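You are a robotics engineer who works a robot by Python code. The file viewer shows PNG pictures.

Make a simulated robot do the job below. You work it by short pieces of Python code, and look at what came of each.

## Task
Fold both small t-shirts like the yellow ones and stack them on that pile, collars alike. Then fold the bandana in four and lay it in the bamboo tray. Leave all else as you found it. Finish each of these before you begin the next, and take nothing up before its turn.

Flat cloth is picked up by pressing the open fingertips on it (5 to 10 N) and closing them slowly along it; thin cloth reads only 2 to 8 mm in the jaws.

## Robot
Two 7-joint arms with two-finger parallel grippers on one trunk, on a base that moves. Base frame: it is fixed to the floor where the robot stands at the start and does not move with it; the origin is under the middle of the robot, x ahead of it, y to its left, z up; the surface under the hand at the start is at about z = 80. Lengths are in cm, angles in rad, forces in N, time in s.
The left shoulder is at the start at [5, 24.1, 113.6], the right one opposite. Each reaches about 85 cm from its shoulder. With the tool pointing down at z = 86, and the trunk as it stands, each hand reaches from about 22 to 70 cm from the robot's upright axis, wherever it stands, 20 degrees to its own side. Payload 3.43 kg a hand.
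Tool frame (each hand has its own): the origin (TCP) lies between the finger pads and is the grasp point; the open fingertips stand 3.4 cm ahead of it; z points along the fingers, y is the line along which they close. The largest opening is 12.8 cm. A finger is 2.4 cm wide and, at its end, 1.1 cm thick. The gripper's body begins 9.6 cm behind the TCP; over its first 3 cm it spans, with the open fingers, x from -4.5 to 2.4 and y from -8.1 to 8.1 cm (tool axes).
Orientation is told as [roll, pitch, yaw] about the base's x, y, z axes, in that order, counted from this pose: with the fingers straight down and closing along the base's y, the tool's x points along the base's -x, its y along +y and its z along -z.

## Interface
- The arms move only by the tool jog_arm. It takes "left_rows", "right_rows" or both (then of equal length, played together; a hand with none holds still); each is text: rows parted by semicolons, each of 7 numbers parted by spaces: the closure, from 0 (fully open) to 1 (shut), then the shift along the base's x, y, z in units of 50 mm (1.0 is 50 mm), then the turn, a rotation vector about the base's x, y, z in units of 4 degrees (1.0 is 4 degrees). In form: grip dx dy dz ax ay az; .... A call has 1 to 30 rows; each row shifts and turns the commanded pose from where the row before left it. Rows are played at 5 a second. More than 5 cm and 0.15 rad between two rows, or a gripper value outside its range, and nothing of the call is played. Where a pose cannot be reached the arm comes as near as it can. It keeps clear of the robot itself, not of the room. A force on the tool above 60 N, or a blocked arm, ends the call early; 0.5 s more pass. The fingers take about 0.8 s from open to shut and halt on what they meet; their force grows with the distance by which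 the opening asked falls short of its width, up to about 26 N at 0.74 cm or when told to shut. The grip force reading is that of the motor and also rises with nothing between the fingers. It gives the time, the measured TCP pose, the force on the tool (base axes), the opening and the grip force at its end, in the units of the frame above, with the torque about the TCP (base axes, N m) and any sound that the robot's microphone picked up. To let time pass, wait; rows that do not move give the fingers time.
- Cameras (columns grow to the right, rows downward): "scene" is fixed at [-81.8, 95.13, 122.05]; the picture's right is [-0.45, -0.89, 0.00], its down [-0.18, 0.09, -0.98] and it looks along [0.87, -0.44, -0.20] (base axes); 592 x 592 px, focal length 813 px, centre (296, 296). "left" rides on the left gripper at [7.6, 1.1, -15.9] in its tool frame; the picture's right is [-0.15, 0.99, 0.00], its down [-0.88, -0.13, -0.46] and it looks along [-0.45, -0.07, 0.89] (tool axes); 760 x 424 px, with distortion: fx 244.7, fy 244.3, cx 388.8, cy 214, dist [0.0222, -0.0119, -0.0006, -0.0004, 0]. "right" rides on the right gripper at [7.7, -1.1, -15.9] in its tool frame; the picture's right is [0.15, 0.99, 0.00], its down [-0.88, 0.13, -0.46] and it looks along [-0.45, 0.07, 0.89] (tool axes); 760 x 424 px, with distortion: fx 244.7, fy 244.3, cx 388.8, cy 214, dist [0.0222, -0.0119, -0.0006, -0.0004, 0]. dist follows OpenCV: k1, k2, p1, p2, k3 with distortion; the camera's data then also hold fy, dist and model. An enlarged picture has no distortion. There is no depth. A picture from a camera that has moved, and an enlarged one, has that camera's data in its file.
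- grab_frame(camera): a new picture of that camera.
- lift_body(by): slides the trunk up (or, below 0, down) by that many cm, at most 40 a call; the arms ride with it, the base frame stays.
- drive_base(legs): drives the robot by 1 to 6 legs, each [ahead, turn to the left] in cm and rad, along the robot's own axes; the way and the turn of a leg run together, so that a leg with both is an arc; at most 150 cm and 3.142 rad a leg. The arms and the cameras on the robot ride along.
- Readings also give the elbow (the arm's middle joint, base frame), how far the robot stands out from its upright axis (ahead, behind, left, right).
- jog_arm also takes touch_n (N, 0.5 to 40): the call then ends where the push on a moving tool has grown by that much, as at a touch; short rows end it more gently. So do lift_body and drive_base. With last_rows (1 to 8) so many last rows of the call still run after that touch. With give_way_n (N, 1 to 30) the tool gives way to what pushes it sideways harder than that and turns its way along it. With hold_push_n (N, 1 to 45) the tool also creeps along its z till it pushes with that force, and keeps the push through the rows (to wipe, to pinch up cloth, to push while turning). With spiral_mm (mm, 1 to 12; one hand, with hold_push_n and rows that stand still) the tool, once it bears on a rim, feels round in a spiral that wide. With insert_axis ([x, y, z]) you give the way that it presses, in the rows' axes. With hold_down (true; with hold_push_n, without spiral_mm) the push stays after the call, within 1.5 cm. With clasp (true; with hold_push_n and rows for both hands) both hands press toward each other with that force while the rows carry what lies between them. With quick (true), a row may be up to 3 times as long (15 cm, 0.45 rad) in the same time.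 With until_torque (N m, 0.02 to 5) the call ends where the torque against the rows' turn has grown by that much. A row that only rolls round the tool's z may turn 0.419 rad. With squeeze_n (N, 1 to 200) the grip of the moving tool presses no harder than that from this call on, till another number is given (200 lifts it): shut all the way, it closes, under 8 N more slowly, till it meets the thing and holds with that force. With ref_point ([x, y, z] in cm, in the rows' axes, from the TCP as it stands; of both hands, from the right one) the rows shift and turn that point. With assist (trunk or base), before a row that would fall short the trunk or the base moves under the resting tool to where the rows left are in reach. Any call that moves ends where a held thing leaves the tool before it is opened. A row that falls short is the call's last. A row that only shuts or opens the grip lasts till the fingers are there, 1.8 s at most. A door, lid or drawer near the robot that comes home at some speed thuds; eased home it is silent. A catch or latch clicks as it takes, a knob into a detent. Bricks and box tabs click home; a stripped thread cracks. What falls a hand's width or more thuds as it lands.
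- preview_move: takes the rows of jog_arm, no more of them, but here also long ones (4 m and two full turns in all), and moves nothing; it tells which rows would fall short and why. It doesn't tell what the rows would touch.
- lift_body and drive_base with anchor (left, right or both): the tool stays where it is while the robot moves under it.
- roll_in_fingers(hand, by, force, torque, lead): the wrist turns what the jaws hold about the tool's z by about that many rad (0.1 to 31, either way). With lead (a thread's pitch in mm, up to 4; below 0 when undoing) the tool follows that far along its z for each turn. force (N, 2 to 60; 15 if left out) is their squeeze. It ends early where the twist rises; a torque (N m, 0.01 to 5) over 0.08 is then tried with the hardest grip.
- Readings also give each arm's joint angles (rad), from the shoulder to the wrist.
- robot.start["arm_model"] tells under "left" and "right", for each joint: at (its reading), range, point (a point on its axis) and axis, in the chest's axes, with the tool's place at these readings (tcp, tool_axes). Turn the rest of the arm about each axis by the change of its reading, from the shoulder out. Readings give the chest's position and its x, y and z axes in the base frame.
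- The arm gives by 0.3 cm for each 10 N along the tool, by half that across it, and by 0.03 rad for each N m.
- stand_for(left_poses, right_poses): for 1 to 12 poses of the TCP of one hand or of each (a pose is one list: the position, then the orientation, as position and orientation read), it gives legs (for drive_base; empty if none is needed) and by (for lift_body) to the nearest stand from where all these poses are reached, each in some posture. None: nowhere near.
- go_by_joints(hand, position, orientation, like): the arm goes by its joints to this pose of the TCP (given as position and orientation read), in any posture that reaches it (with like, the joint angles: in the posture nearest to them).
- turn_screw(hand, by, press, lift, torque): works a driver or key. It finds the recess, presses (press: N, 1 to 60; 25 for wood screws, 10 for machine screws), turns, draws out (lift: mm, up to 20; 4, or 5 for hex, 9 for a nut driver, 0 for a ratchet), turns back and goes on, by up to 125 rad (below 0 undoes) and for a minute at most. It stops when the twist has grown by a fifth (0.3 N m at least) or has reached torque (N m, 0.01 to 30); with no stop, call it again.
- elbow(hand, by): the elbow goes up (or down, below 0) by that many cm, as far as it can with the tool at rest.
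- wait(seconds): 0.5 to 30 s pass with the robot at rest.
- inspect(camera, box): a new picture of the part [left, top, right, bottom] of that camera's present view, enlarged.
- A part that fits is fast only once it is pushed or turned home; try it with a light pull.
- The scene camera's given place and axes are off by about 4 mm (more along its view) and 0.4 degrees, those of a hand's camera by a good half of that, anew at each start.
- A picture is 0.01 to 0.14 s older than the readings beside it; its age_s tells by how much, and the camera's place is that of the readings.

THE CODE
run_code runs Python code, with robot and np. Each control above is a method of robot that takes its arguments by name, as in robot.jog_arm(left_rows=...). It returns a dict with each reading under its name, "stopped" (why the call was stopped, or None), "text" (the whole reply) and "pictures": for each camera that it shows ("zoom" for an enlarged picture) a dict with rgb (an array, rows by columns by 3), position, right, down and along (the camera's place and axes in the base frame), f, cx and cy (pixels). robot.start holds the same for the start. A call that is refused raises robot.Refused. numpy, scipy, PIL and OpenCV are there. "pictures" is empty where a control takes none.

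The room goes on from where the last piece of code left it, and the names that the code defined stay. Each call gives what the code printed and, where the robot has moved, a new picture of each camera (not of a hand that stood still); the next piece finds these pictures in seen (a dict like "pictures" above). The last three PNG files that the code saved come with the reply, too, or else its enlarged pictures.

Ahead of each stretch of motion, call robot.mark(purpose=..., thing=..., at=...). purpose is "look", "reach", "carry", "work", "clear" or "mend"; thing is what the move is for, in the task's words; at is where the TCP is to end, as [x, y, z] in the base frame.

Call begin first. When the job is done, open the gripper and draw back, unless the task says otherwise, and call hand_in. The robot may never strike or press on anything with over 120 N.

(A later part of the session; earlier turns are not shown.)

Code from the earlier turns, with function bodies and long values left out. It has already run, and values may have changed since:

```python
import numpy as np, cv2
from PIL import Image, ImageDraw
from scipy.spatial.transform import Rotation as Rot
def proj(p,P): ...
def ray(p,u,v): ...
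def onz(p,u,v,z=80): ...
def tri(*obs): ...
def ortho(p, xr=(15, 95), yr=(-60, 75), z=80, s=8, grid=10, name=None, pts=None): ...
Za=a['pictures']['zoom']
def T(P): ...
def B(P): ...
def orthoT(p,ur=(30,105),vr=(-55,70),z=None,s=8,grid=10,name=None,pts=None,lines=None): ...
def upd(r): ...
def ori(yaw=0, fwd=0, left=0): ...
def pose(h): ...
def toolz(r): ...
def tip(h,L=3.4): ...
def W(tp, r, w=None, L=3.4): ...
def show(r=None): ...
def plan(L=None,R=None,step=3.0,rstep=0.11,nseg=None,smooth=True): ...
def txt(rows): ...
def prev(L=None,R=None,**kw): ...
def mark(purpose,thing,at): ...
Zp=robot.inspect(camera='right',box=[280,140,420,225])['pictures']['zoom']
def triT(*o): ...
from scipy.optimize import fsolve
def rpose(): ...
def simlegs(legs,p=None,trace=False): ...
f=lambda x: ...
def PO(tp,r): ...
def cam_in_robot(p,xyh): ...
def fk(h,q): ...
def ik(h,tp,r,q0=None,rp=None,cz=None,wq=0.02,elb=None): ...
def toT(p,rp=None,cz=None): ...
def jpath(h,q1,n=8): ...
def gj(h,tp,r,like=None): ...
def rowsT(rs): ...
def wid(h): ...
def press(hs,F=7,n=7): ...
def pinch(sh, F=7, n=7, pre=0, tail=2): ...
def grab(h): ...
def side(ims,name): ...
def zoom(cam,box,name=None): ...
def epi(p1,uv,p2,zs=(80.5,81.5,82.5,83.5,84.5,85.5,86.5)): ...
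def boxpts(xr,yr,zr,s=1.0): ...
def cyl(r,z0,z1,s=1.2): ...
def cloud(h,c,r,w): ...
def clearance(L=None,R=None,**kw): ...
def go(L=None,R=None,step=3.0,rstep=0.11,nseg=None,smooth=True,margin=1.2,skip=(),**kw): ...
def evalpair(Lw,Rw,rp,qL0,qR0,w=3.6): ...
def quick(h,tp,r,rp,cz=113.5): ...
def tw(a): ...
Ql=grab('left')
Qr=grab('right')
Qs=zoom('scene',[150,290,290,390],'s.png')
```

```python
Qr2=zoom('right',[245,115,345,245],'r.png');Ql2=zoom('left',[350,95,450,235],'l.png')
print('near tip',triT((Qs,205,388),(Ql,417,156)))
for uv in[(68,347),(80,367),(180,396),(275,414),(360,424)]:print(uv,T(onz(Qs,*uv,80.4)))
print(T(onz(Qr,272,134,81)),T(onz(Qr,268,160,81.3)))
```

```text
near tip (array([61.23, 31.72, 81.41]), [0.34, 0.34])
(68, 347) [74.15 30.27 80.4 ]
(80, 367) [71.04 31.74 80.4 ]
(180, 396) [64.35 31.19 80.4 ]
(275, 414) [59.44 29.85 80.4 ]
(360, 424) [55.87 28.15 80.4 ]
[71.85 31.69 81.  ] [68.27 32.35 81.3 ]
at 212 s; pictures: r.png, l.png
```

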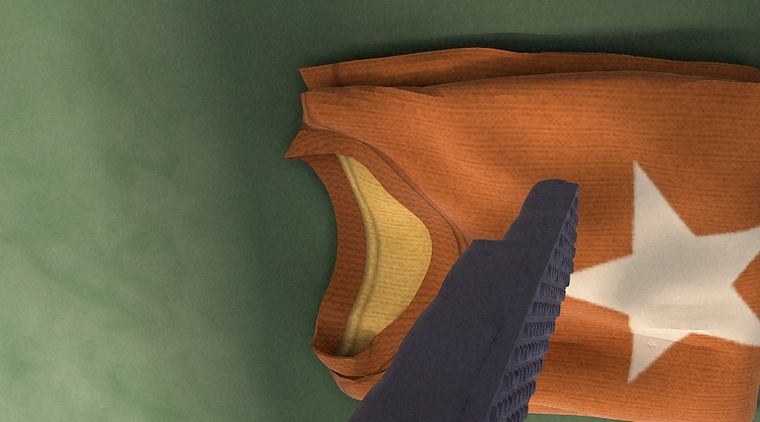

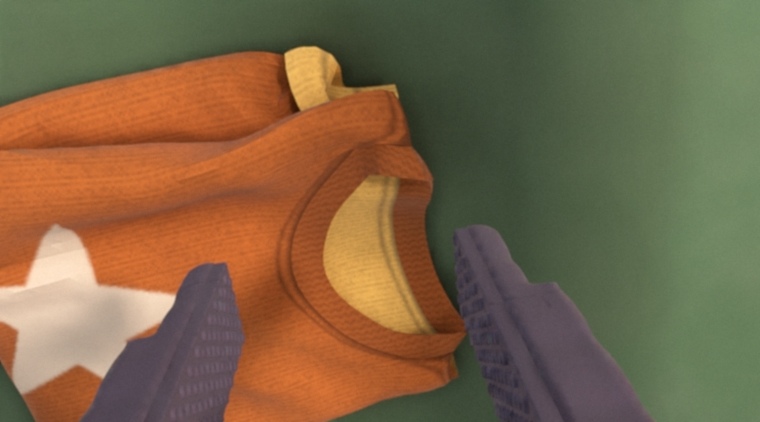

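```python
oLn=ori(0,7,0);oRf=ori(-180,-3,0)
mark('reach','folded small t-shirt, collar end',[57.8,26,81])
r=go([([57.2,27.1,87],oLn,4.0),([57.8,27.1,81.7],oLn,4.0)],[([70.5,27.5,88],oRf,4.0),([70.1,28.5,81.6],oRf,4.0)],step=2.5)
r=press(['left','right'],F=8,n=6);show()
Qs=zoom('scene',[150,290,290,390],'s0.png')
r=pinch({'left':(0,-1.0),'right':(0,-1.0)},F=8,n=8);show()
mark('carry','folded small t-shirt',[57.8,24,87])
r=go([([57.8,24.5,87],oLn)],[([70.1,25.7,87],oRf)],step=1.5);show()
Qs=zoom('scene',[150,270,290,390],'s.png')
```

```text
clearance {'arms': (3.0, 8)}
left tip [57.87 27.07 80.89] z [ 0.12  0.01 -0.99] y [-0.  1.  0.] w 3.99 gf 0.0 F [-2.48  0.41  5.2 ] j [ 1.58  0.21 -1.77  1.91 -1.75  1.4  -1.44]
right tip [70.06 28.52 80.84] z [-0.05  0.01 -1.  ] y [-0. -1. -0.] w 3.95 gf 0.4 F [ 3.38 -6.29  5.8 ] j [ 1.55  0.1  -1.74  1.23 -1.48  1.42  1.13]
t 216.3 robot [20.9 26.8] 0.02 chest z 113.58 stopped None
left tip [58.01 26.13 80.88] z [ 0.13  0.01 -0.99] y [-0.    1.    0.01] w 0.34 gf 25.4 F [-0.98  4.87  8.4 ] j [ 1.58  0.18 -1.77  1.88 -1.75  1.41 -1.43]
right tip [70.11 27.8  80.78] z [-0.05  0.01 -1.  ] y [ 0.   -1.   -0.01] w 0.65 gf 7.3 F [ 3.94 -3.64  7.9 ] j [ 1.55  0.13 -1.74  1.25 -1.48  1.41  1.13]
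t 218.5 robot [20.9 26.8] 0.022 chest z 113.57 stopped None
clearance {'arms': (2.9, 0)}
left tip [57.71 24.47 86.67] z [ 0.11 -0.   -0.99] y [-0.  1. -0.] w 0.32 gf 25.9 F [ 0.13  0.8  -2.  ] j [ 1.66  0.15 -1.66  1.86 -1.62  1.49 -1.45]
right tip [70.16 25.45 86.59] z [-0.06 -0.   -1.  ] y [ 0. -1.  0.] w 0.53 gf 3.6 F [ 3.8  -4.85 -1.3 ] j [ 1.65  0.2  -1.69  1.31 -1.42  1.52  1.12]
t 220.0 robot [20.9 26.8] 0.02 chest z 113.56 stopped None
at 220 s; pictures: scene, right, left, s0.png, s.png
```

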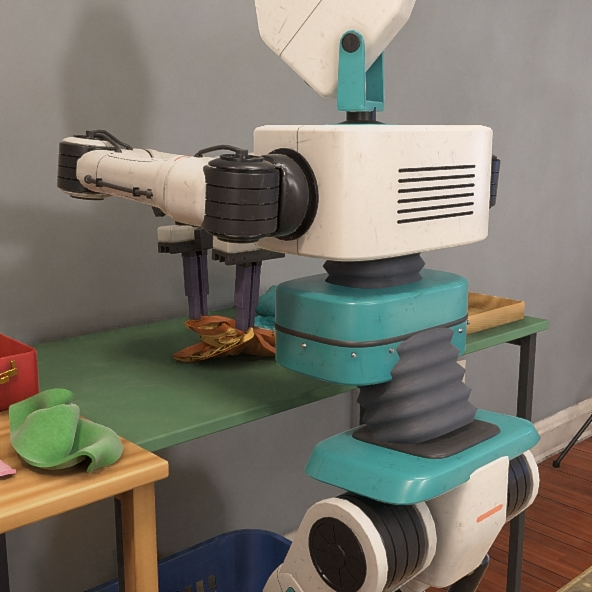

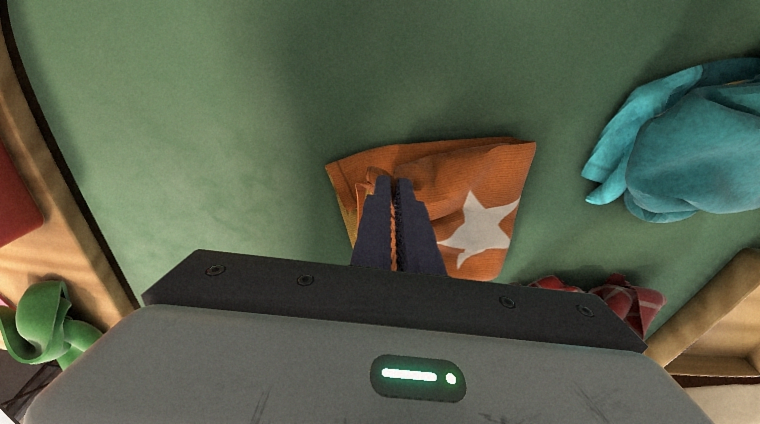

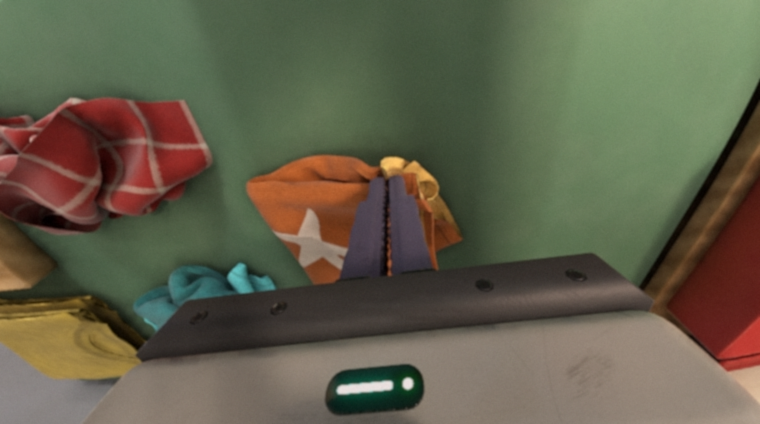

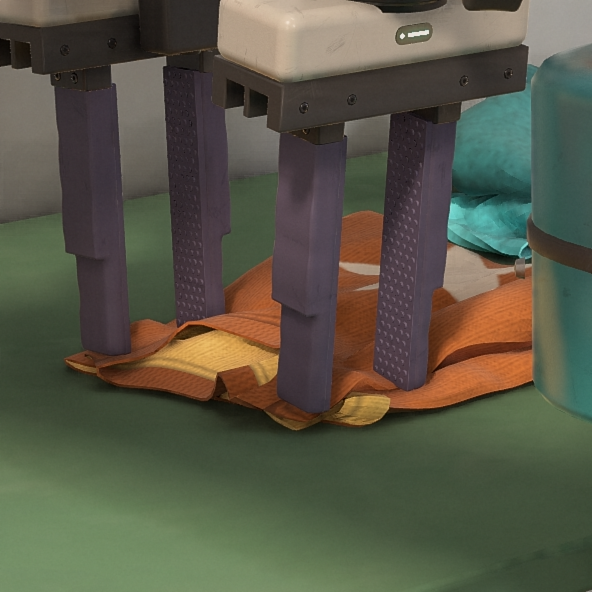

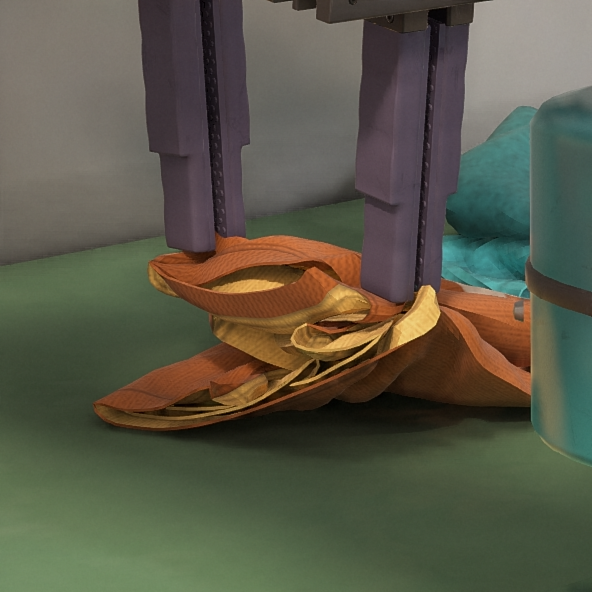

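```python
mark('mend','folded small t-shirt, far open corner',[70.1,29.4,81])
oRf2=ori(-180,-4,-6)
r=go([([57.9,26.0,81.3],ori(0,10,-4)),(None,None),(None,None),(None,None)],[([70.1,27.8,81.4],oRf,0),([70.1,28.4,81.5],oRf,3.6),([70.1,29.0,84],oRf2,5.6),([70.1,29.5,83.2],oRf2,5.6)],nseg=[4,3,2,1],step=1.5);show()
Qr=grab('right');orthoT(Qr,ur=(58,78),vr=(20,38),z=80.8,s=22,grid=2,name='o.png')
Qs=zoom('scene',[150,290,290,390],'s.png')
```

```text
clearance {'arms': (3.1, 9)}
left tip [57.84 25.96 81.33] z [ 0.17 -0.07 -0.98] y [ 0.01  1.   -0.06] w 0.32 gf 25.9 F [0.03 0.1  0.9 ] j [ 1.57  0.24 -1.76  1.98 -1.83  1.36 -1.39]
right tip [70.05 29.49 83.2 ] z [-0.07 -0.11 -0.99] y [ 0.   -0.99  0.11] w 5.65 gf 0.3 F [ 3.6  -6.98  0.5 ] j [ 1.6  -0.03 -1.75  1.07 -1.45  1.56  1.11]
t 222.6 robot [20.9 26.8] 0.02 chest z 113.57 stopped None
at 223 s; pictures: scene, right, left, o.png, s.png
```

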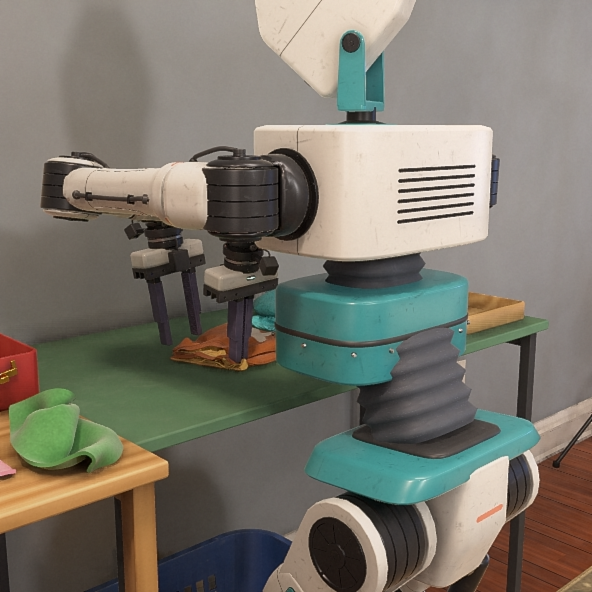

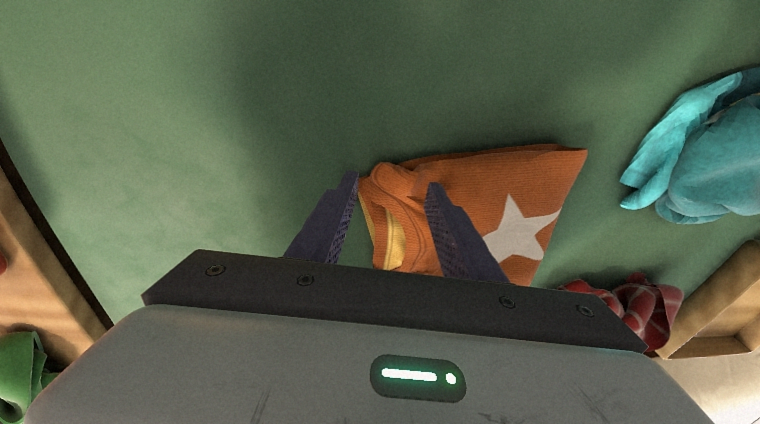

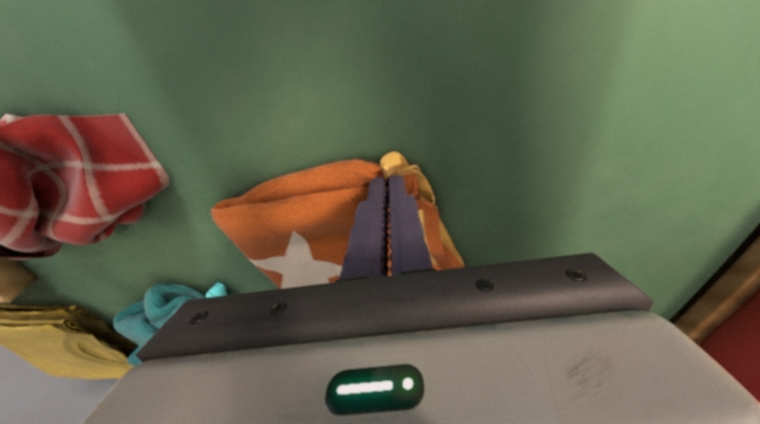

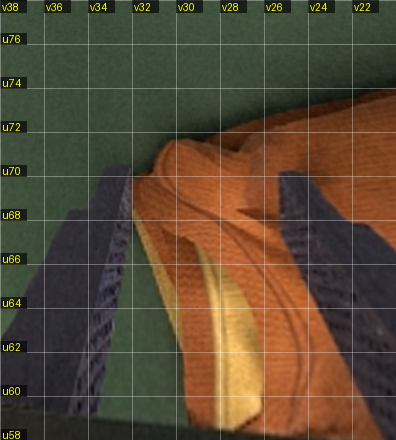

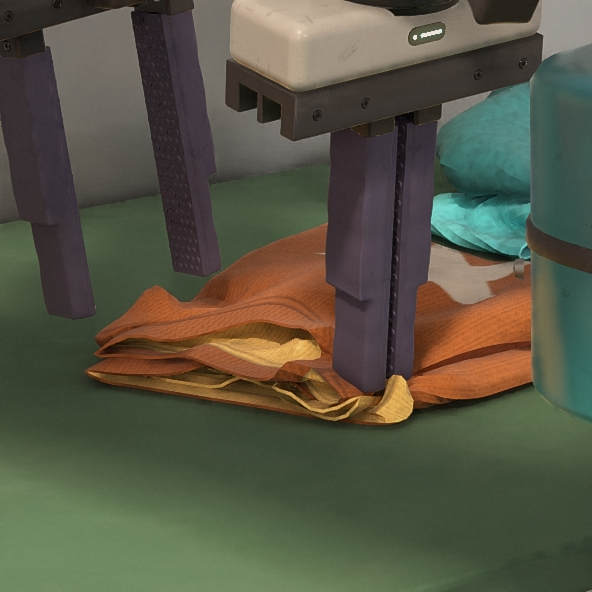

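```python
def scoop(h,out,w0,t0,t1,fwd,yaw,n=8,drop=0.0):
    # close with the inner finger still and the outer one sweeping low; out: unit (du,dv) toward the outer finger
    out=np.array([out[0],out[1],0.]);ax=np.cross([0,0,1.],out)
    base=ori(yaw,fwd);Rt=lambda t:Rot.from_rotvec(np.radians(t)*ax)*base
    y=lambda t:out*np.cos(np.radians(t))-np.array([0,0,np.sin(np.radians(t))])
    inner=tip(h)-w0/2*y(t0);D=(w0+1.1)*np.sin(np.radians(t0));ws=[]
    for i in range(1,n+1):
        w=w0*(1-i/n);t=min(t1,np.degrees(np.arcsin(min(1,D/(w+1.1)))));we=max(w,0.7)
        ws.append((inner+we/2*y(t)-[0,0,drop*i/n],Rt(t),w))
    return ws+[(None,None,0)]*2
r=go(R=[([69.4,29.6,81.2],oRf2,5.6)],step=1.2)
r=press(['right'],F=9,n=6);show()
ws=scoop('right',(0,1),5.6,6,11,-4,-180)
r=go(R=ws,smooth=False);show()
mark('carry','folded small t-shirt',[57.8,24,87])
r=go([([57.8,24.3,87],ori(0,10,-4))],[([69.8,25.2,87.3],ori(-180,-4,-4))],step=1.5);show()
Qs=zoom('scene',[150,270,290,390],'s.png')
```

```text
clearance {'arms': (2.4, 1)}
left tip [57.83 25.97 81.34] z [ 0.17 -0.07 -0.98] y [ 0.01  1.   -0.06] w 0.32 gf 26.0 F [-0.02  0.63  0.  ] j [ 1.57  0.24 -1.76  1.98 -1.83  1.36 -1.39]
right tip [69.35 29.55 80.44] z [-0.06 -0.1  -0.99] y [ 0.   -0.99  0.1 ] w 5.65 gf 0.1 F [ 4.5  -4.95  7.3 ] j [ 1.55 -0.02 -1.77  1.11 -1.48  1.5   1.15]
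t 224.7 robot [20.9 26.8] 0.02 chest z 113.58 stopped None
clearance {'arms': (2.0, 4)}
left tip [57.83 25.98 81.34] z [ 0.17 -0.07 -0.98] y [ 0.01  1.   -0.06] w 0.32 gf 26.0 F [-0.39  1.16  0.1 ] j [ 1.57  0.24 -1.76  1.98 -1.83  1.36 -1.39]
right tip [69.31 27.22 80.65] z [-0.07 -0.19 -0.98] y [ 0.   -0.98  0.19] w 1.03 gf 24.2 F [ 3.53 -3.63  7.5 ] j [ 1.57 -0.02 -1.8   1.1  -1.48  1.56  1.14]
t 226.8 robot [20.9 26.8] 0.02 chest z 113.57 stopped None
clearance {'arms': (2.8, 0)}
left tip [57.85 24.3  86.96] z [ 0.17 -0.07 -0.98] y [ 0.    1.   -0.07] w 0.32 gf 25.7 F [ 0.66  0.85 -2.7 ] j [ 1.66  0.2  -1.65  1.95 -1.7   1.44 -1.39]
right tip [69.82 24.99 86.95] z [-0.08 -0.07 -0.99] y [-0.   -1.    0.07] w 0.97 gf 23.5 F [ 2.9  -6.88 -0.8 ] j [ 1.66  0.15 -1.7   1.27 -1.41  1.58  1.13]
t 228.3 robot [20.9 26.8] 0.02 chest z 113.56 stopped None
at 228 s; pictures: scene, right, left, s.png
```

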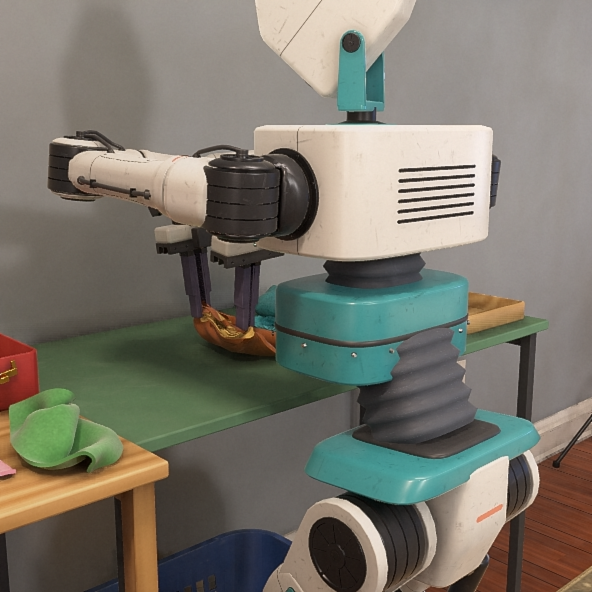

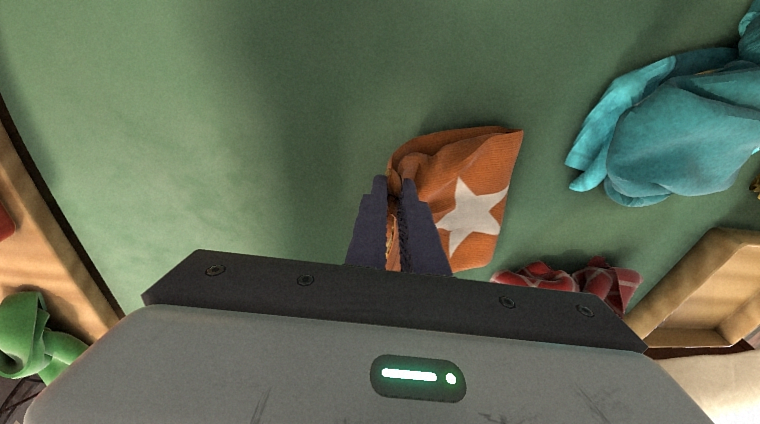

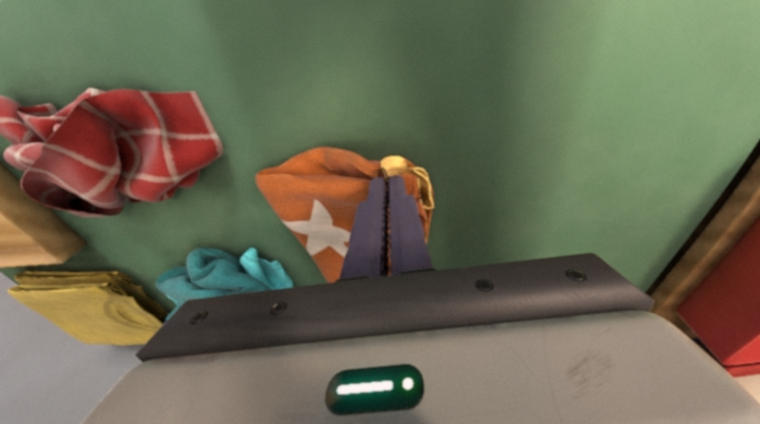

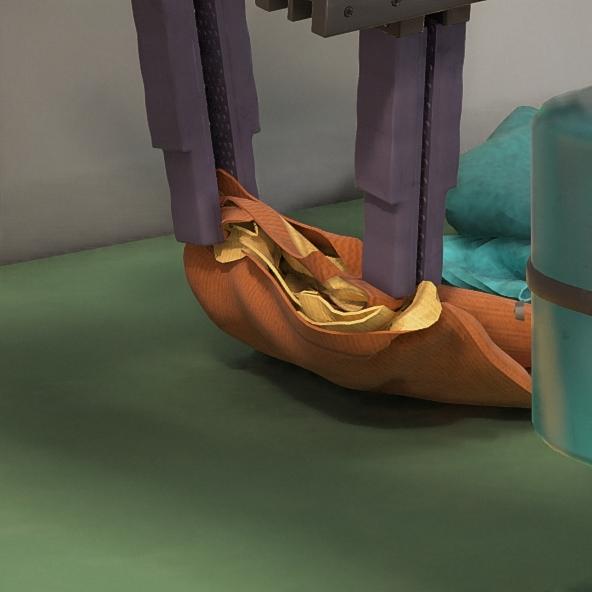

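```python
mark('carry','folded small t-shirt',[58,17,108])
r=go([([57.7,19,95],ori(0,14,-8)),([57.6,16,102],ori(0,17,-12)),([57.6,16,108],ori(0,18,-13))],[([70.2,19.3,95.5],ori(-180,2,2)),([70.2,16,103.2],ori(-180,5,8)),([70.2,16,109.2],ori(-180,6,10))],step=2.5);show()
Qs=zoom('scene',[150,150,330,390],'s.png')
Image.fromarray(seen['left']['rgb']) if False else None
```

```text
left tip [ 57.66  16.01 107.96] z [ 0.3  -0.22 -0.93] y [ 0.04  0.97 -0.22] w 0.32 gf 26.1 F [ 1.14 -0.75 -2.5 ] j [ 1.97  0.03 -1.29  1.73 -1.48  1.61 -1.41]
right tip [ 70.16  15.98 109.15] z [ 0.11  0.17 -0.98] y [ 0.01 -0.99 -0.17] w 0.94 gf 22.7 F [ 2.94 -5.64 -1.8 ] j [ 1.97  0.57 -1.44  1.5  -1.25  1.73  1.04]
t 231.1 robot [20.9 26.8] 0.02 chest z 113.56 stopped None
at 232 s; pictures: scene, right, left, s.png
```

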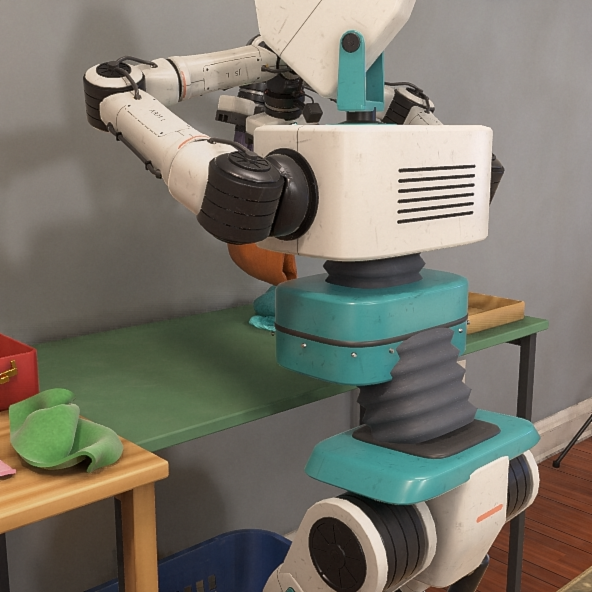

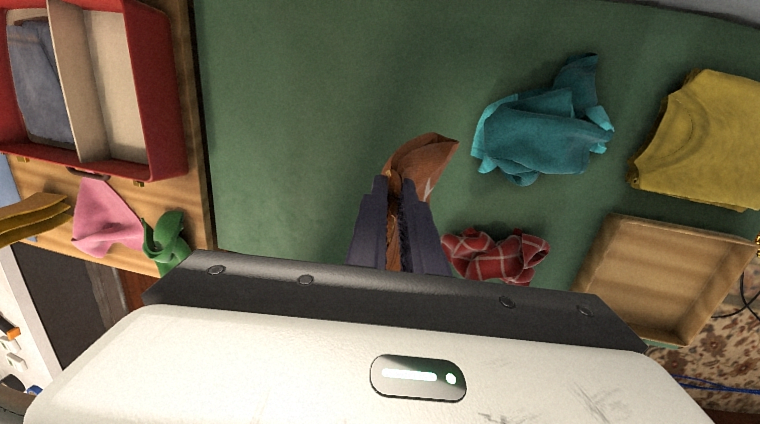

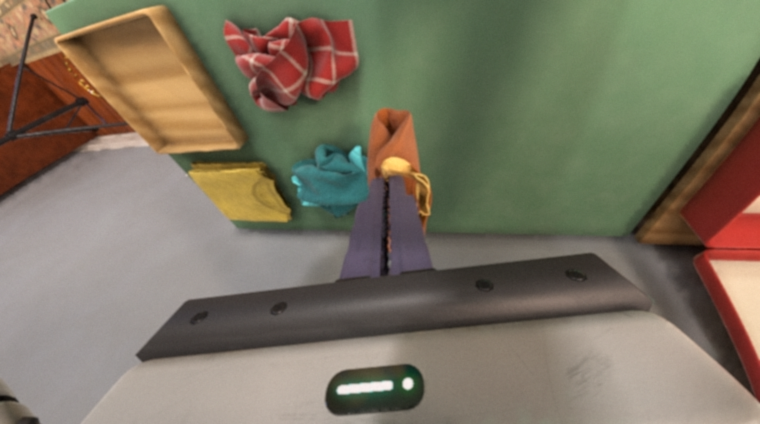

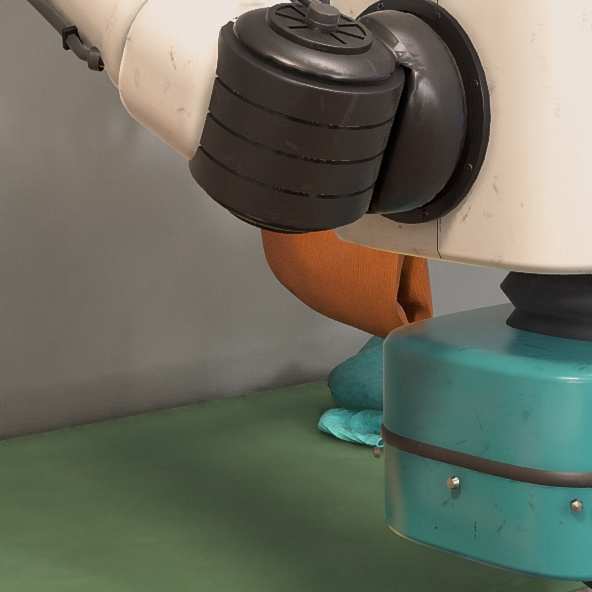

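```python
for rp_ in([21.5,-22,0],[21,-23,0.09],[21.5,-21,0.0],[21.5,-23,0.04]):
    for ln in(15,22):
        print(rp_,ln,[tuple(np.round(quick(h,[u,v,z],ori(0,tf,s*ln),rp_)).astype(int).tolist()) for v,z in((-39.5,102),(-23,86.5)) for h,u,tf,s in(('left',73.7,24,-1),('right',86.3,14,1))])
def sidestep(goal,back=10.5,r1=5,r2=8):
    p=rpose();s=np.sign(goal[1]-p[1])
    f=lambda x:[[-back,0],[r1,s*x[0]-p[2]],[x[1],0],[r2,goal[2]-s*x[0]],[x[2],0]]
    best=None
    for a in np.arange(1.57,0.5,-0.02):
        x=fsolve(lambda y:simlegs(f([a,*y]))[:2]-goal[:2],[20,3])
        if x[1]<0.5:break
        tr=simlegs(f([a,*x]),trace=True)
        if max(t[0]+22*abs(np.sin(t[2]))-5*np.cos(t[2]) for t in tr)>36.5:break
        best=f([a,*x])
    return [[round(float(d),2),round(float(a),3)] for d,a in best]
legs=sidestep(np.array([21.3,-22,0.03]));print(legs);print(simlegs(legs,trace=True)[::10])
```

```text
[21.5, -22, 0] 15 [(52, -12), (55, 26), (41, 21), (56, 7)]
[21.5, -22, 0] 22 [(50, -5), (55, 30), (40, 27), (55, 12)]
[21, -23, 0.09] 15 [(53, -17), (54, 34), (43, 16), (54, 15)]
[21, -23, 0.09] 22 [(51, -11), (53, 38), (42, 21), (54, 19)]
[21.5, -21, 0.0] 15 [(52, -14), (55, 27), (41, 20), (55, 9)]
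[21.5, -21, 0.0] 22 [(50, -7), (55, 31), (40, 25), (55, 14)]
[21.5, -23, 0.04] 15 [(52, -13), (54, 30), (41, 20), (55, 10)]
[21.5, -23, 0.04] 22 [(50, -6), (54, 33), (40, 25), (54, 15)]
[[-10.5, 0.0], [5.0, -1.57], [40.57, 0.0], [8.0, 1.58], [1.59, 0.0]]
[[ 20.9   26.8    0.02]
 [ 15.65  26.7    0.02]
 [ 10.41  26.59   0.02]
 [ 12.68  25.7   -0.76]
 [ 13.66  23.47  -1.55]
 [ 14.09   3.19  -1.55]
 [ 14.52 -17.09  -1.55]
 [ 16.09 -20.65  -0.76]
 [ 19.73 -22.04   0.03]
 [ 20.53 -22.02   0.03]
 [ 21.32 -21.99   0.03]]
at 232 s; pictures: none, as the robot has not moved
```

```python
mark('carry','folded small t-shirt',[58,-33,108])
r=upd(robot.drive_base(legs=legs));show()
```

```text
left tip [ 57.44 -35.07 107.92] z [ 0.3  -0.23 -0.93] y [ 0.07  0.97 -0.22] w 0.27 gf 26.0 F [ 0.06  0.92 -0.6 ] j [ 1.97  0.04 -1.29  1.73 -1.48  1.61 -1.41]
right tip [ 69.98 -35.51 109.11] z [ 0.11  0.17 -0.98] y [-0.02 -0.98 -0.17] w 0.88 gf 21.4 F [ 3.71 -5.87 -0.4 ] j [ 1.97  0.57 -1.43  1.5  -1.25  1.73  1.03]
t 243.2 robot [ 20.67 -23.21] -0.013 chest z 113.56 stopped None
at 244 s; pictures: scene, right, left
```

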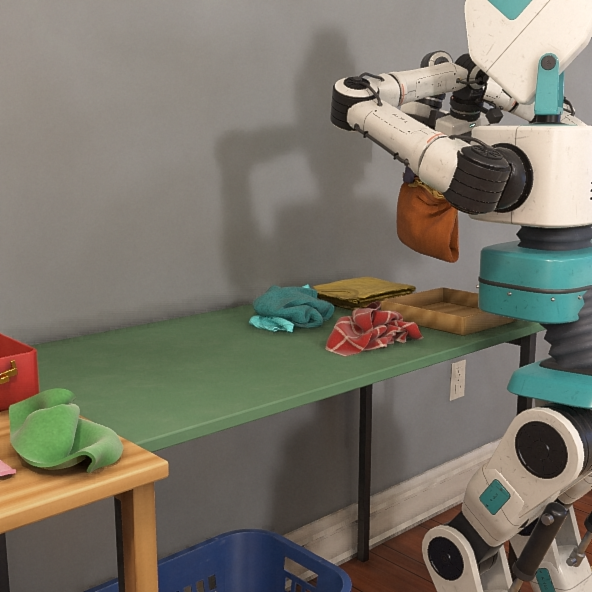

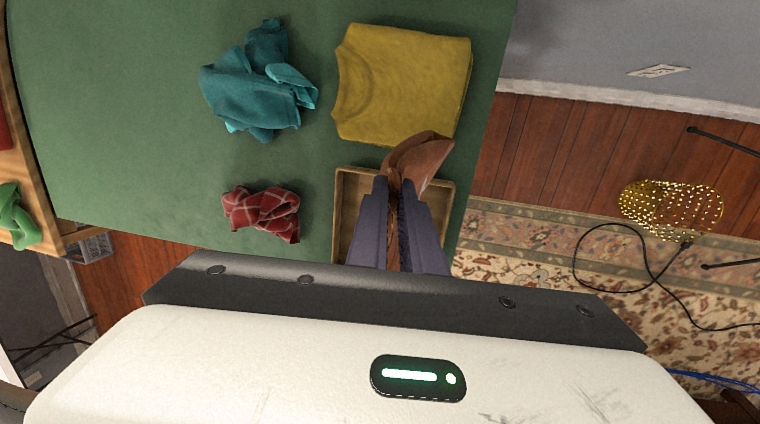

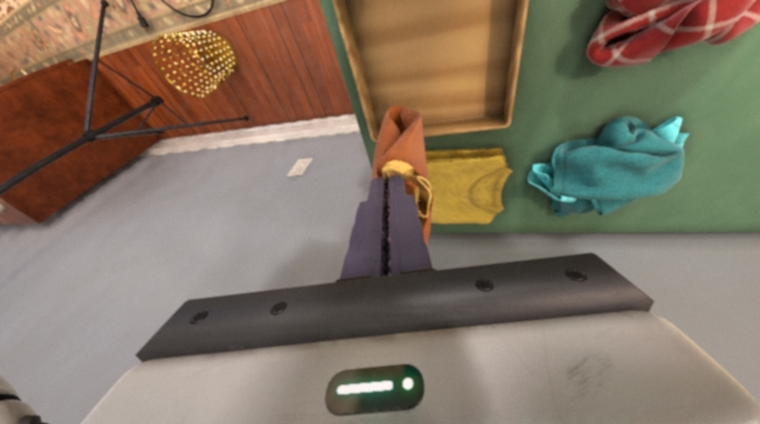

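```python
P4=dict(seen)
orthoT(P4['right'],ur=(64,98),vr=(-48,-12),z=84,s=16,grid=5,name='o.png')
Qs=zoom('scene',[370,160,490,280],'s.png')
print('near bottom',triT((P4['left'],400,108),(P4['scene'],456,262)),'far bottom',triT((P4['right'],453,140),(P4['scene'],400,238)))
print(triT((P4['right'],352,23),(Zp,550,385)),triT((P4['right'],471,38),(Za,305,172)))
```

```text
near bottom (array([ 56.56, -36.37,  92.52]), [0.27, 0.27]) far bottom (array([ 74.96, -40.51,  95.84]), [0.94, 0.94])
(array([ 89.36, -22.28,  83.4 ]), [0.67, 0.67]) (array([ 88.32, -41.8 ,  84.16]), [0.17, 0.17])
at 247 s; pictures: o.png, s.png
```

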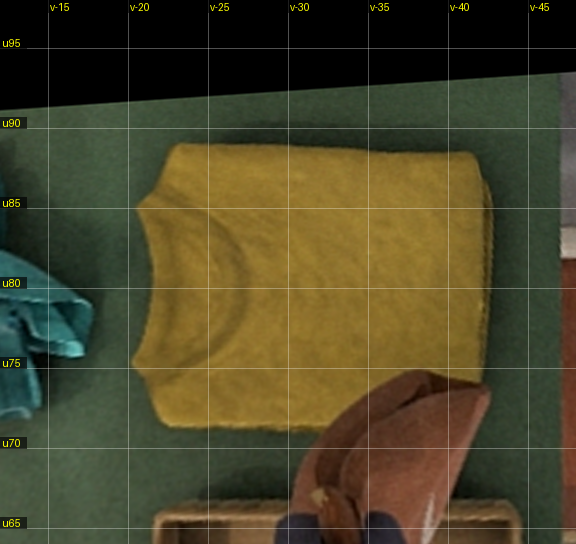

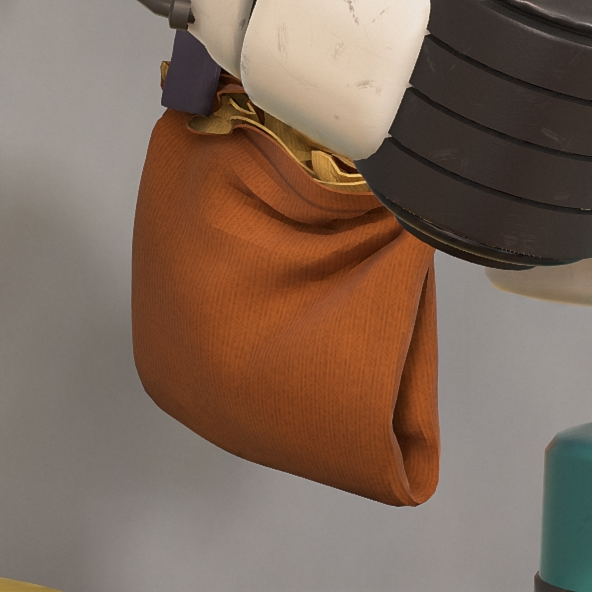

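```python
print('pile tip by left cam',T(onz(P4['left'],512,170,83.7)),'by right',T(onz(P4['right'],331,112,83.7)))
mark('carry','folded small t-shirt onto the pile',[73.7,-37.5,101])
r=go([([66,-36.5,106.5],ori(0,22,-18)),([73.5,-37.3,101.5],ori(0,25,-21))],[([78.6,-36.5,106.3],ori(-180,11,10)),([86.2,-37.0,100.9],ori(-180,15,8))],step=2.2);show()
Qs=zoom('scene',[300,190,440,330],'s.png')
```

```text
pile tip by left cam [ 74.23 -19.91  83.7 ] by right [ 75.65 -20.13  83.7 ]
clearance {'arms': (2.6, 9)}
left tip [ 73.44 -37.28 101.49] z [ 0.41 -0.35 -0.84] y [ 0.08  0.94 -0.34] w 0.27 gf 26.4 F [-0.18 -0.26 -0.1 ] j [ 1.76  0.08 -1.46  1.48 -1.78  1.3  -1.68]
right tip [ 86.15 -37.05 100.88] z [ 0.26  0.14 -0.96] y [ 0.02 -0.99 -0.14] w 0.88 gf 21.6 F [ 1.92 -6.29 -0.8 ] j [ 1.79  0.36 -1.52  0.99 -1.5   1.49  0.62]
t 249.8 robot [ 20.68 -23.22] -0.013 chest z 113.57 stopped None
at 250 s; pictures: scene, right, left, s.png
```

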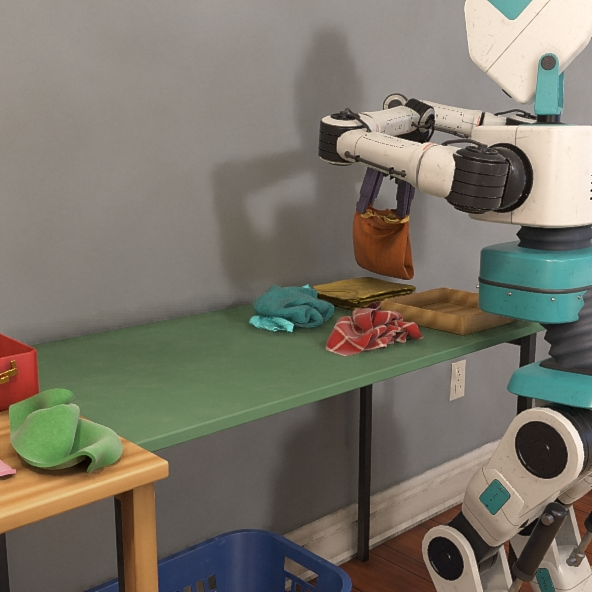

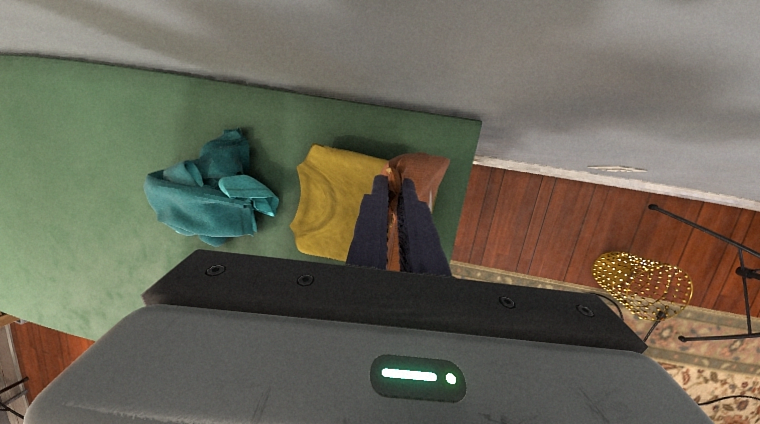

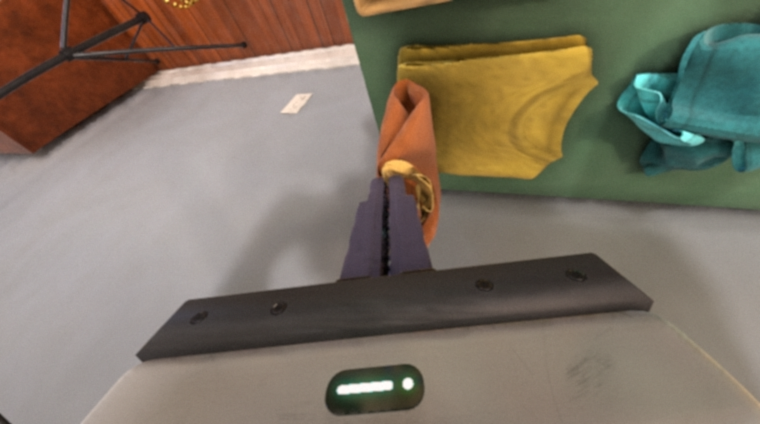

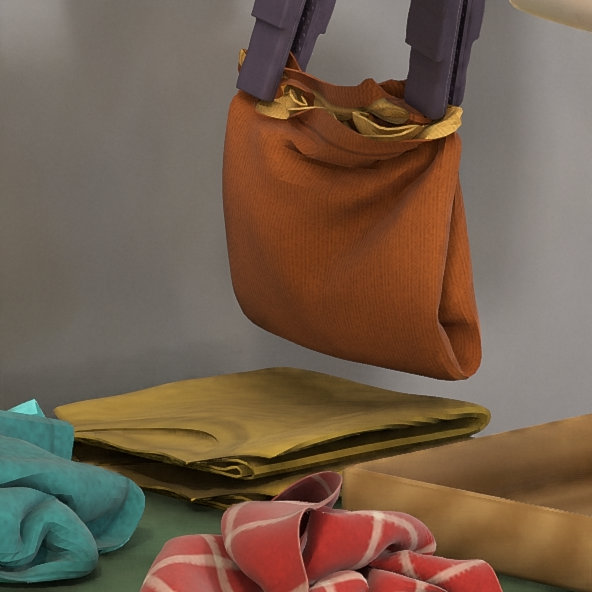

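```python
print('near bottom',triT((seen['left'],407,82),(Qs,462,379)),'far',triT((seen['right'],447,158),(Qs,246,316)))
mark('carry','folded small t-shirt onto the pile',[73.5,-26,86])
Lw=[([73.5,-36.3,98.2],ori(0,25,-21)),([73.5,-30.8,94.3],ori(0,27,-20)),([73.5,-27.2,89.6],ori(0,28,-18)),([73.4,-25.9,86.2],ori(0,28,-17))]
Rw=[([86.3,-36.0,97.7],ori(-180,15,7)),([86.3,-30.6,94.0],ori(-180,16,3)),([86.3,-27.0,89.5],ori(-180,17,0)),([86.4,-25.8,86.2],ori(-180,17,-2))]
r=go(Lw,Rw,step=1.7);show()
Qs=zoom('scene',[300,220,440,330],'s.png')
Ql=grab('left');Qr=grab('right')
side([orthoT(Ql,ur=(66,96),vr=(-46,-14),z=85,s=14,grid=5),orthoT(Qr,ur=(66,96),vr=(-46,-14),z=85,s=14,grid=5)],'o.png')
```

```text
near bottom (array([ 71.85, -39.25,  85.96]), [0.02, 0.02]) far (array([ 90.82, -42.46,  87.  ]), [0.7, 0.7])
clearance {'l-tray': (3.6, 13), 'arms': (2.2, 13)}
left tip [ 73.36 -25.93  86.18] z [ 0.46 -0.28 -0.84] y [ 0.07  0.96 -0.28] w 0.27 gf 26.2 F [ 1.43 -0.1   0.6 ] j [ 1.53  0.4  -1.68  1.84 -2.13  1.14 -1.53]
right tip [ 86.41 -25.78  86.32] z [ 0.29 -0.03 -0.96] y [-0.01 -1.    0.03] w 0.88 gf 21.4 F [ 2.74 -6.    2.1 ] j [ 1.6  -0.   -1.7   0.83 -1.71  1.32  0.86]
t 253.6 robot [ 20.68 -23.22] -0.013 chest z 113.57 stopped None
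at 254 s; pictures: scene, right, left, s.png, o.png
```

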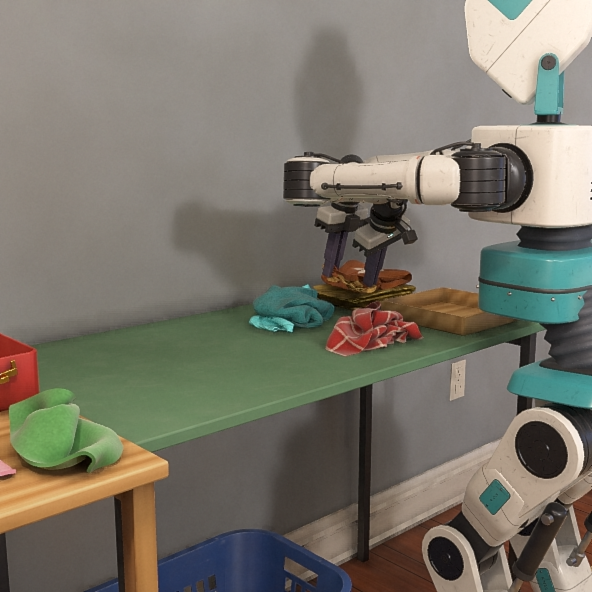

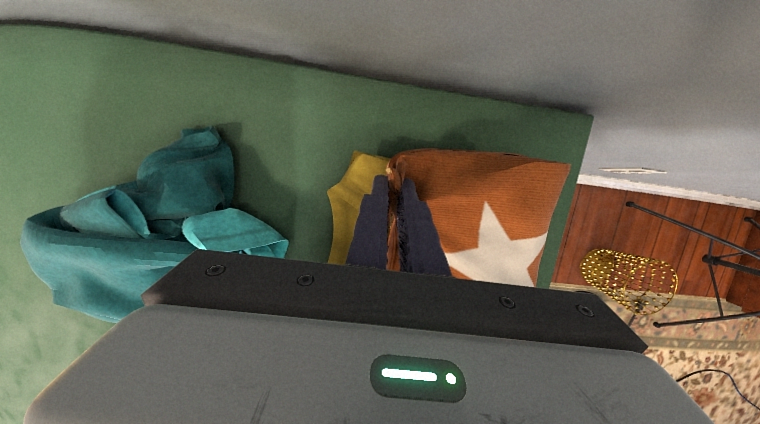

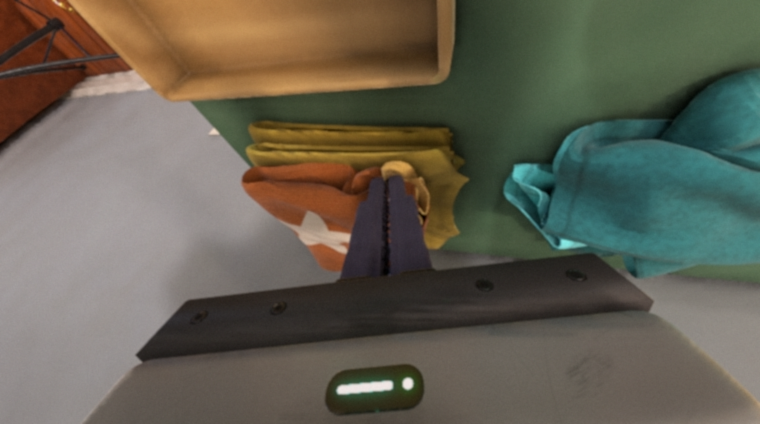

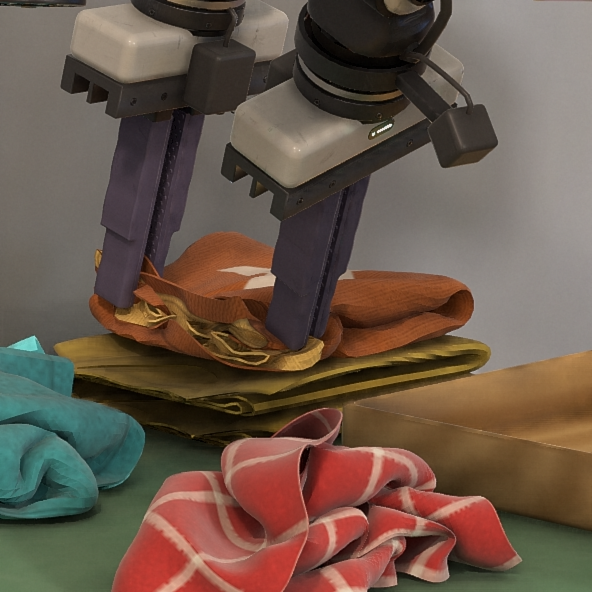

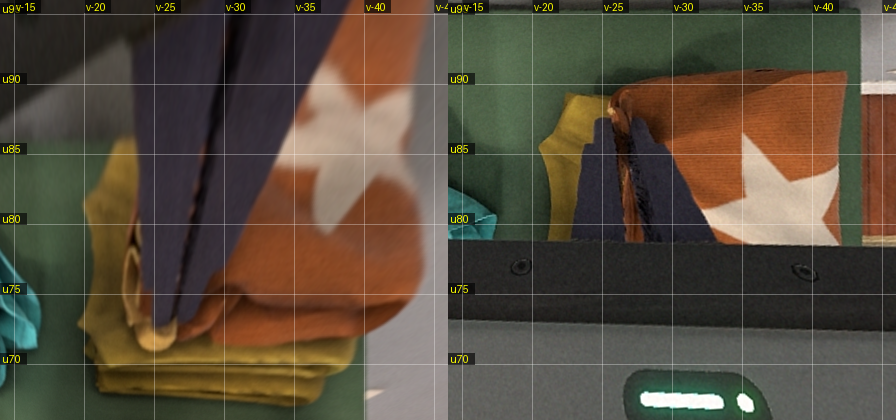

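```python
mark('clear','folded small t-shirt on the pile',[66,-15,97])
Lw=[([73.2,-25.2,86.3],None,0),([73.2,-24.2,86.6],None,2.6),([73.0,-20.2,86.8],None,2.6),([71,-17,92],ori(0,24,-12),4),([62,-8,99],ori(0,8,0),6)]
Rw=[([86.1,-25.1,86.5],None,0),([86.1,-24.3,86.5],None,3.0),([86.1,-19.5,86.6],ori(-180,18,2),3.0),([85,-19,93],ori(-180,14,4),5),([79,-26,102],ori(-180,5,0),9)]
r=go(Lw,Rw,nseg=[1,4,4,0,0]);show()
Qs=zoom('scene',[300,240,440,330],'s.png')
Qr=zoom('right',[270,90,560,270],'r.png')
```

```text
clearance {'l-tray': (3.4, 0), 'arms': (2.1, 6)}
left tip [61.98 -7.95 99.03] z [ 0.14 -0.01 -0.99] y [ 0.  1. -0.] w 6.05 gf 0.1 F [ 0.53 -0.68 -1.8 ] j [ 1.89  0.75 -1.52  2.04 -1.38  1.66 -1.83]
right tip [ 79.05 -25.97 101.97] z [ 0.09 -0.   -1.  ] y [-0. -1.  0.] w 9.01 gf 0.1 F [ 3.99 -5.64 -1.7 ] j [ 1.84  0.03 -1.51  0.85 -1.48  1.73  0.82]
t 257.5 robot [ 20.67 -23.21] -0.013 chest z 113.65 stopped None
at 257 s; pictures: scene, right, left, s.png, r.png
```

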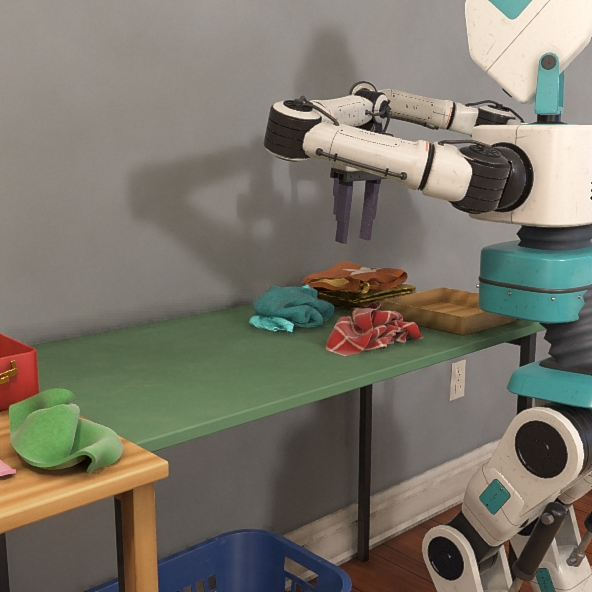

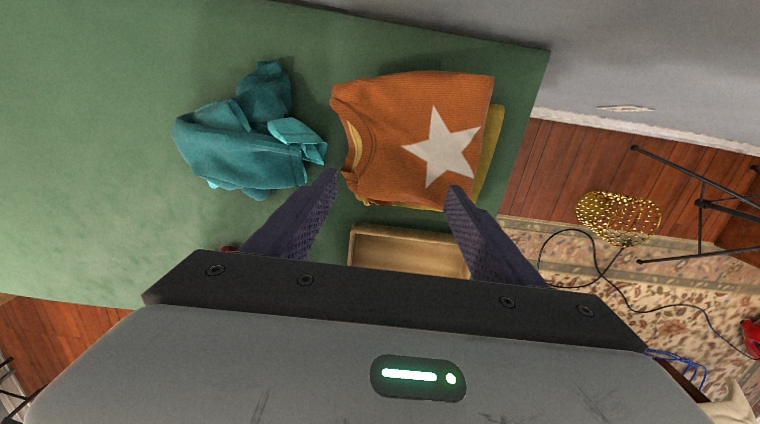

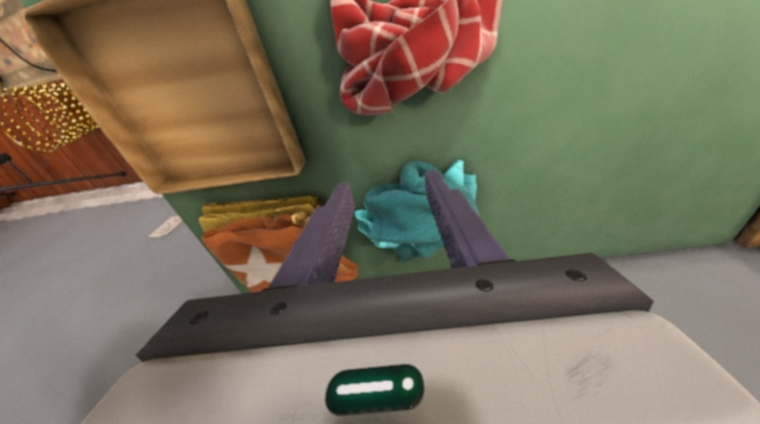

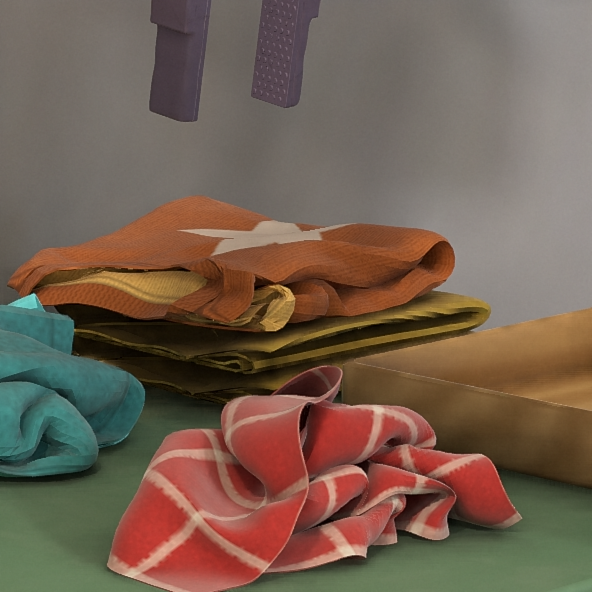

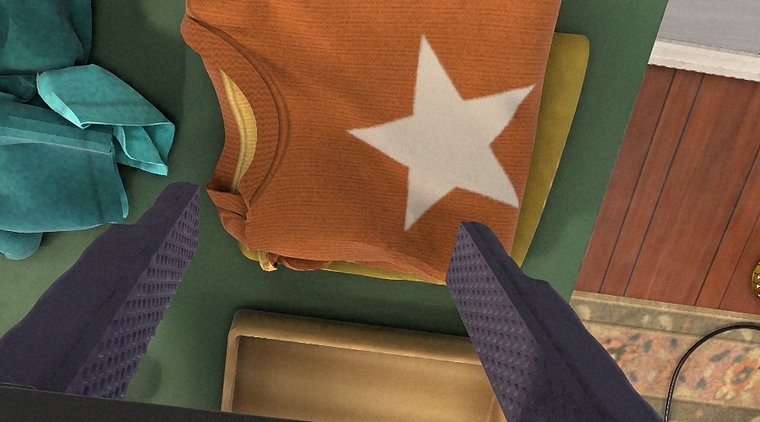

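```python
P5=dict(seen)
Qr=zoom('right',[300,50,540,230],'r.png')
print('star tip',triT((P5['right'],402,146),(Qs,178,231)))
print('far fold corner',triT((P5['right'],492,77),(Qs,193,196)))
print('far shoulder',triT((P5['right'],333,90),(Qs,10,283)))
print('near fold corner',triT((P5['left'],204,238),(Qs,452,255)))
print('near collar tip',triT((P5['right'],342,172),(Qs,190,318)))
print('yellow near fold',triT((P5['left'],200,218),(Qs,490,312)),'yellow far fold',T(onz(P5['right'],505,107,83.7)))
orthoT(Qr,ur=(66,96),vr=(-46,-12),z=86.5,s=16,grid=5,name='o.png')
```

```text
star tip (array([ 82.  , -27.12,  88.67]), [0.7, 0.7])
far fold corner (array([ 91.03, -36.98,  88.47]), [0.09, 0.09])
far shoulder (array([ 86.94, -17.68,  86.07]), [0.07, 0.07])
near fold corner (array([ 72.63, -39.01,  86.94]), [0.14, 0.14])
near collar tip (array([ 75.76, -19.92,  85.35]), [0.48, 0.48])
yellow near fold (array([ 70.9 , -40.63,  83.63]), [0.05, 0.05]) yellow far fold [ 88.47 -41.8   83.7 ]
at 257 s; pictures: r.png, o.png
```

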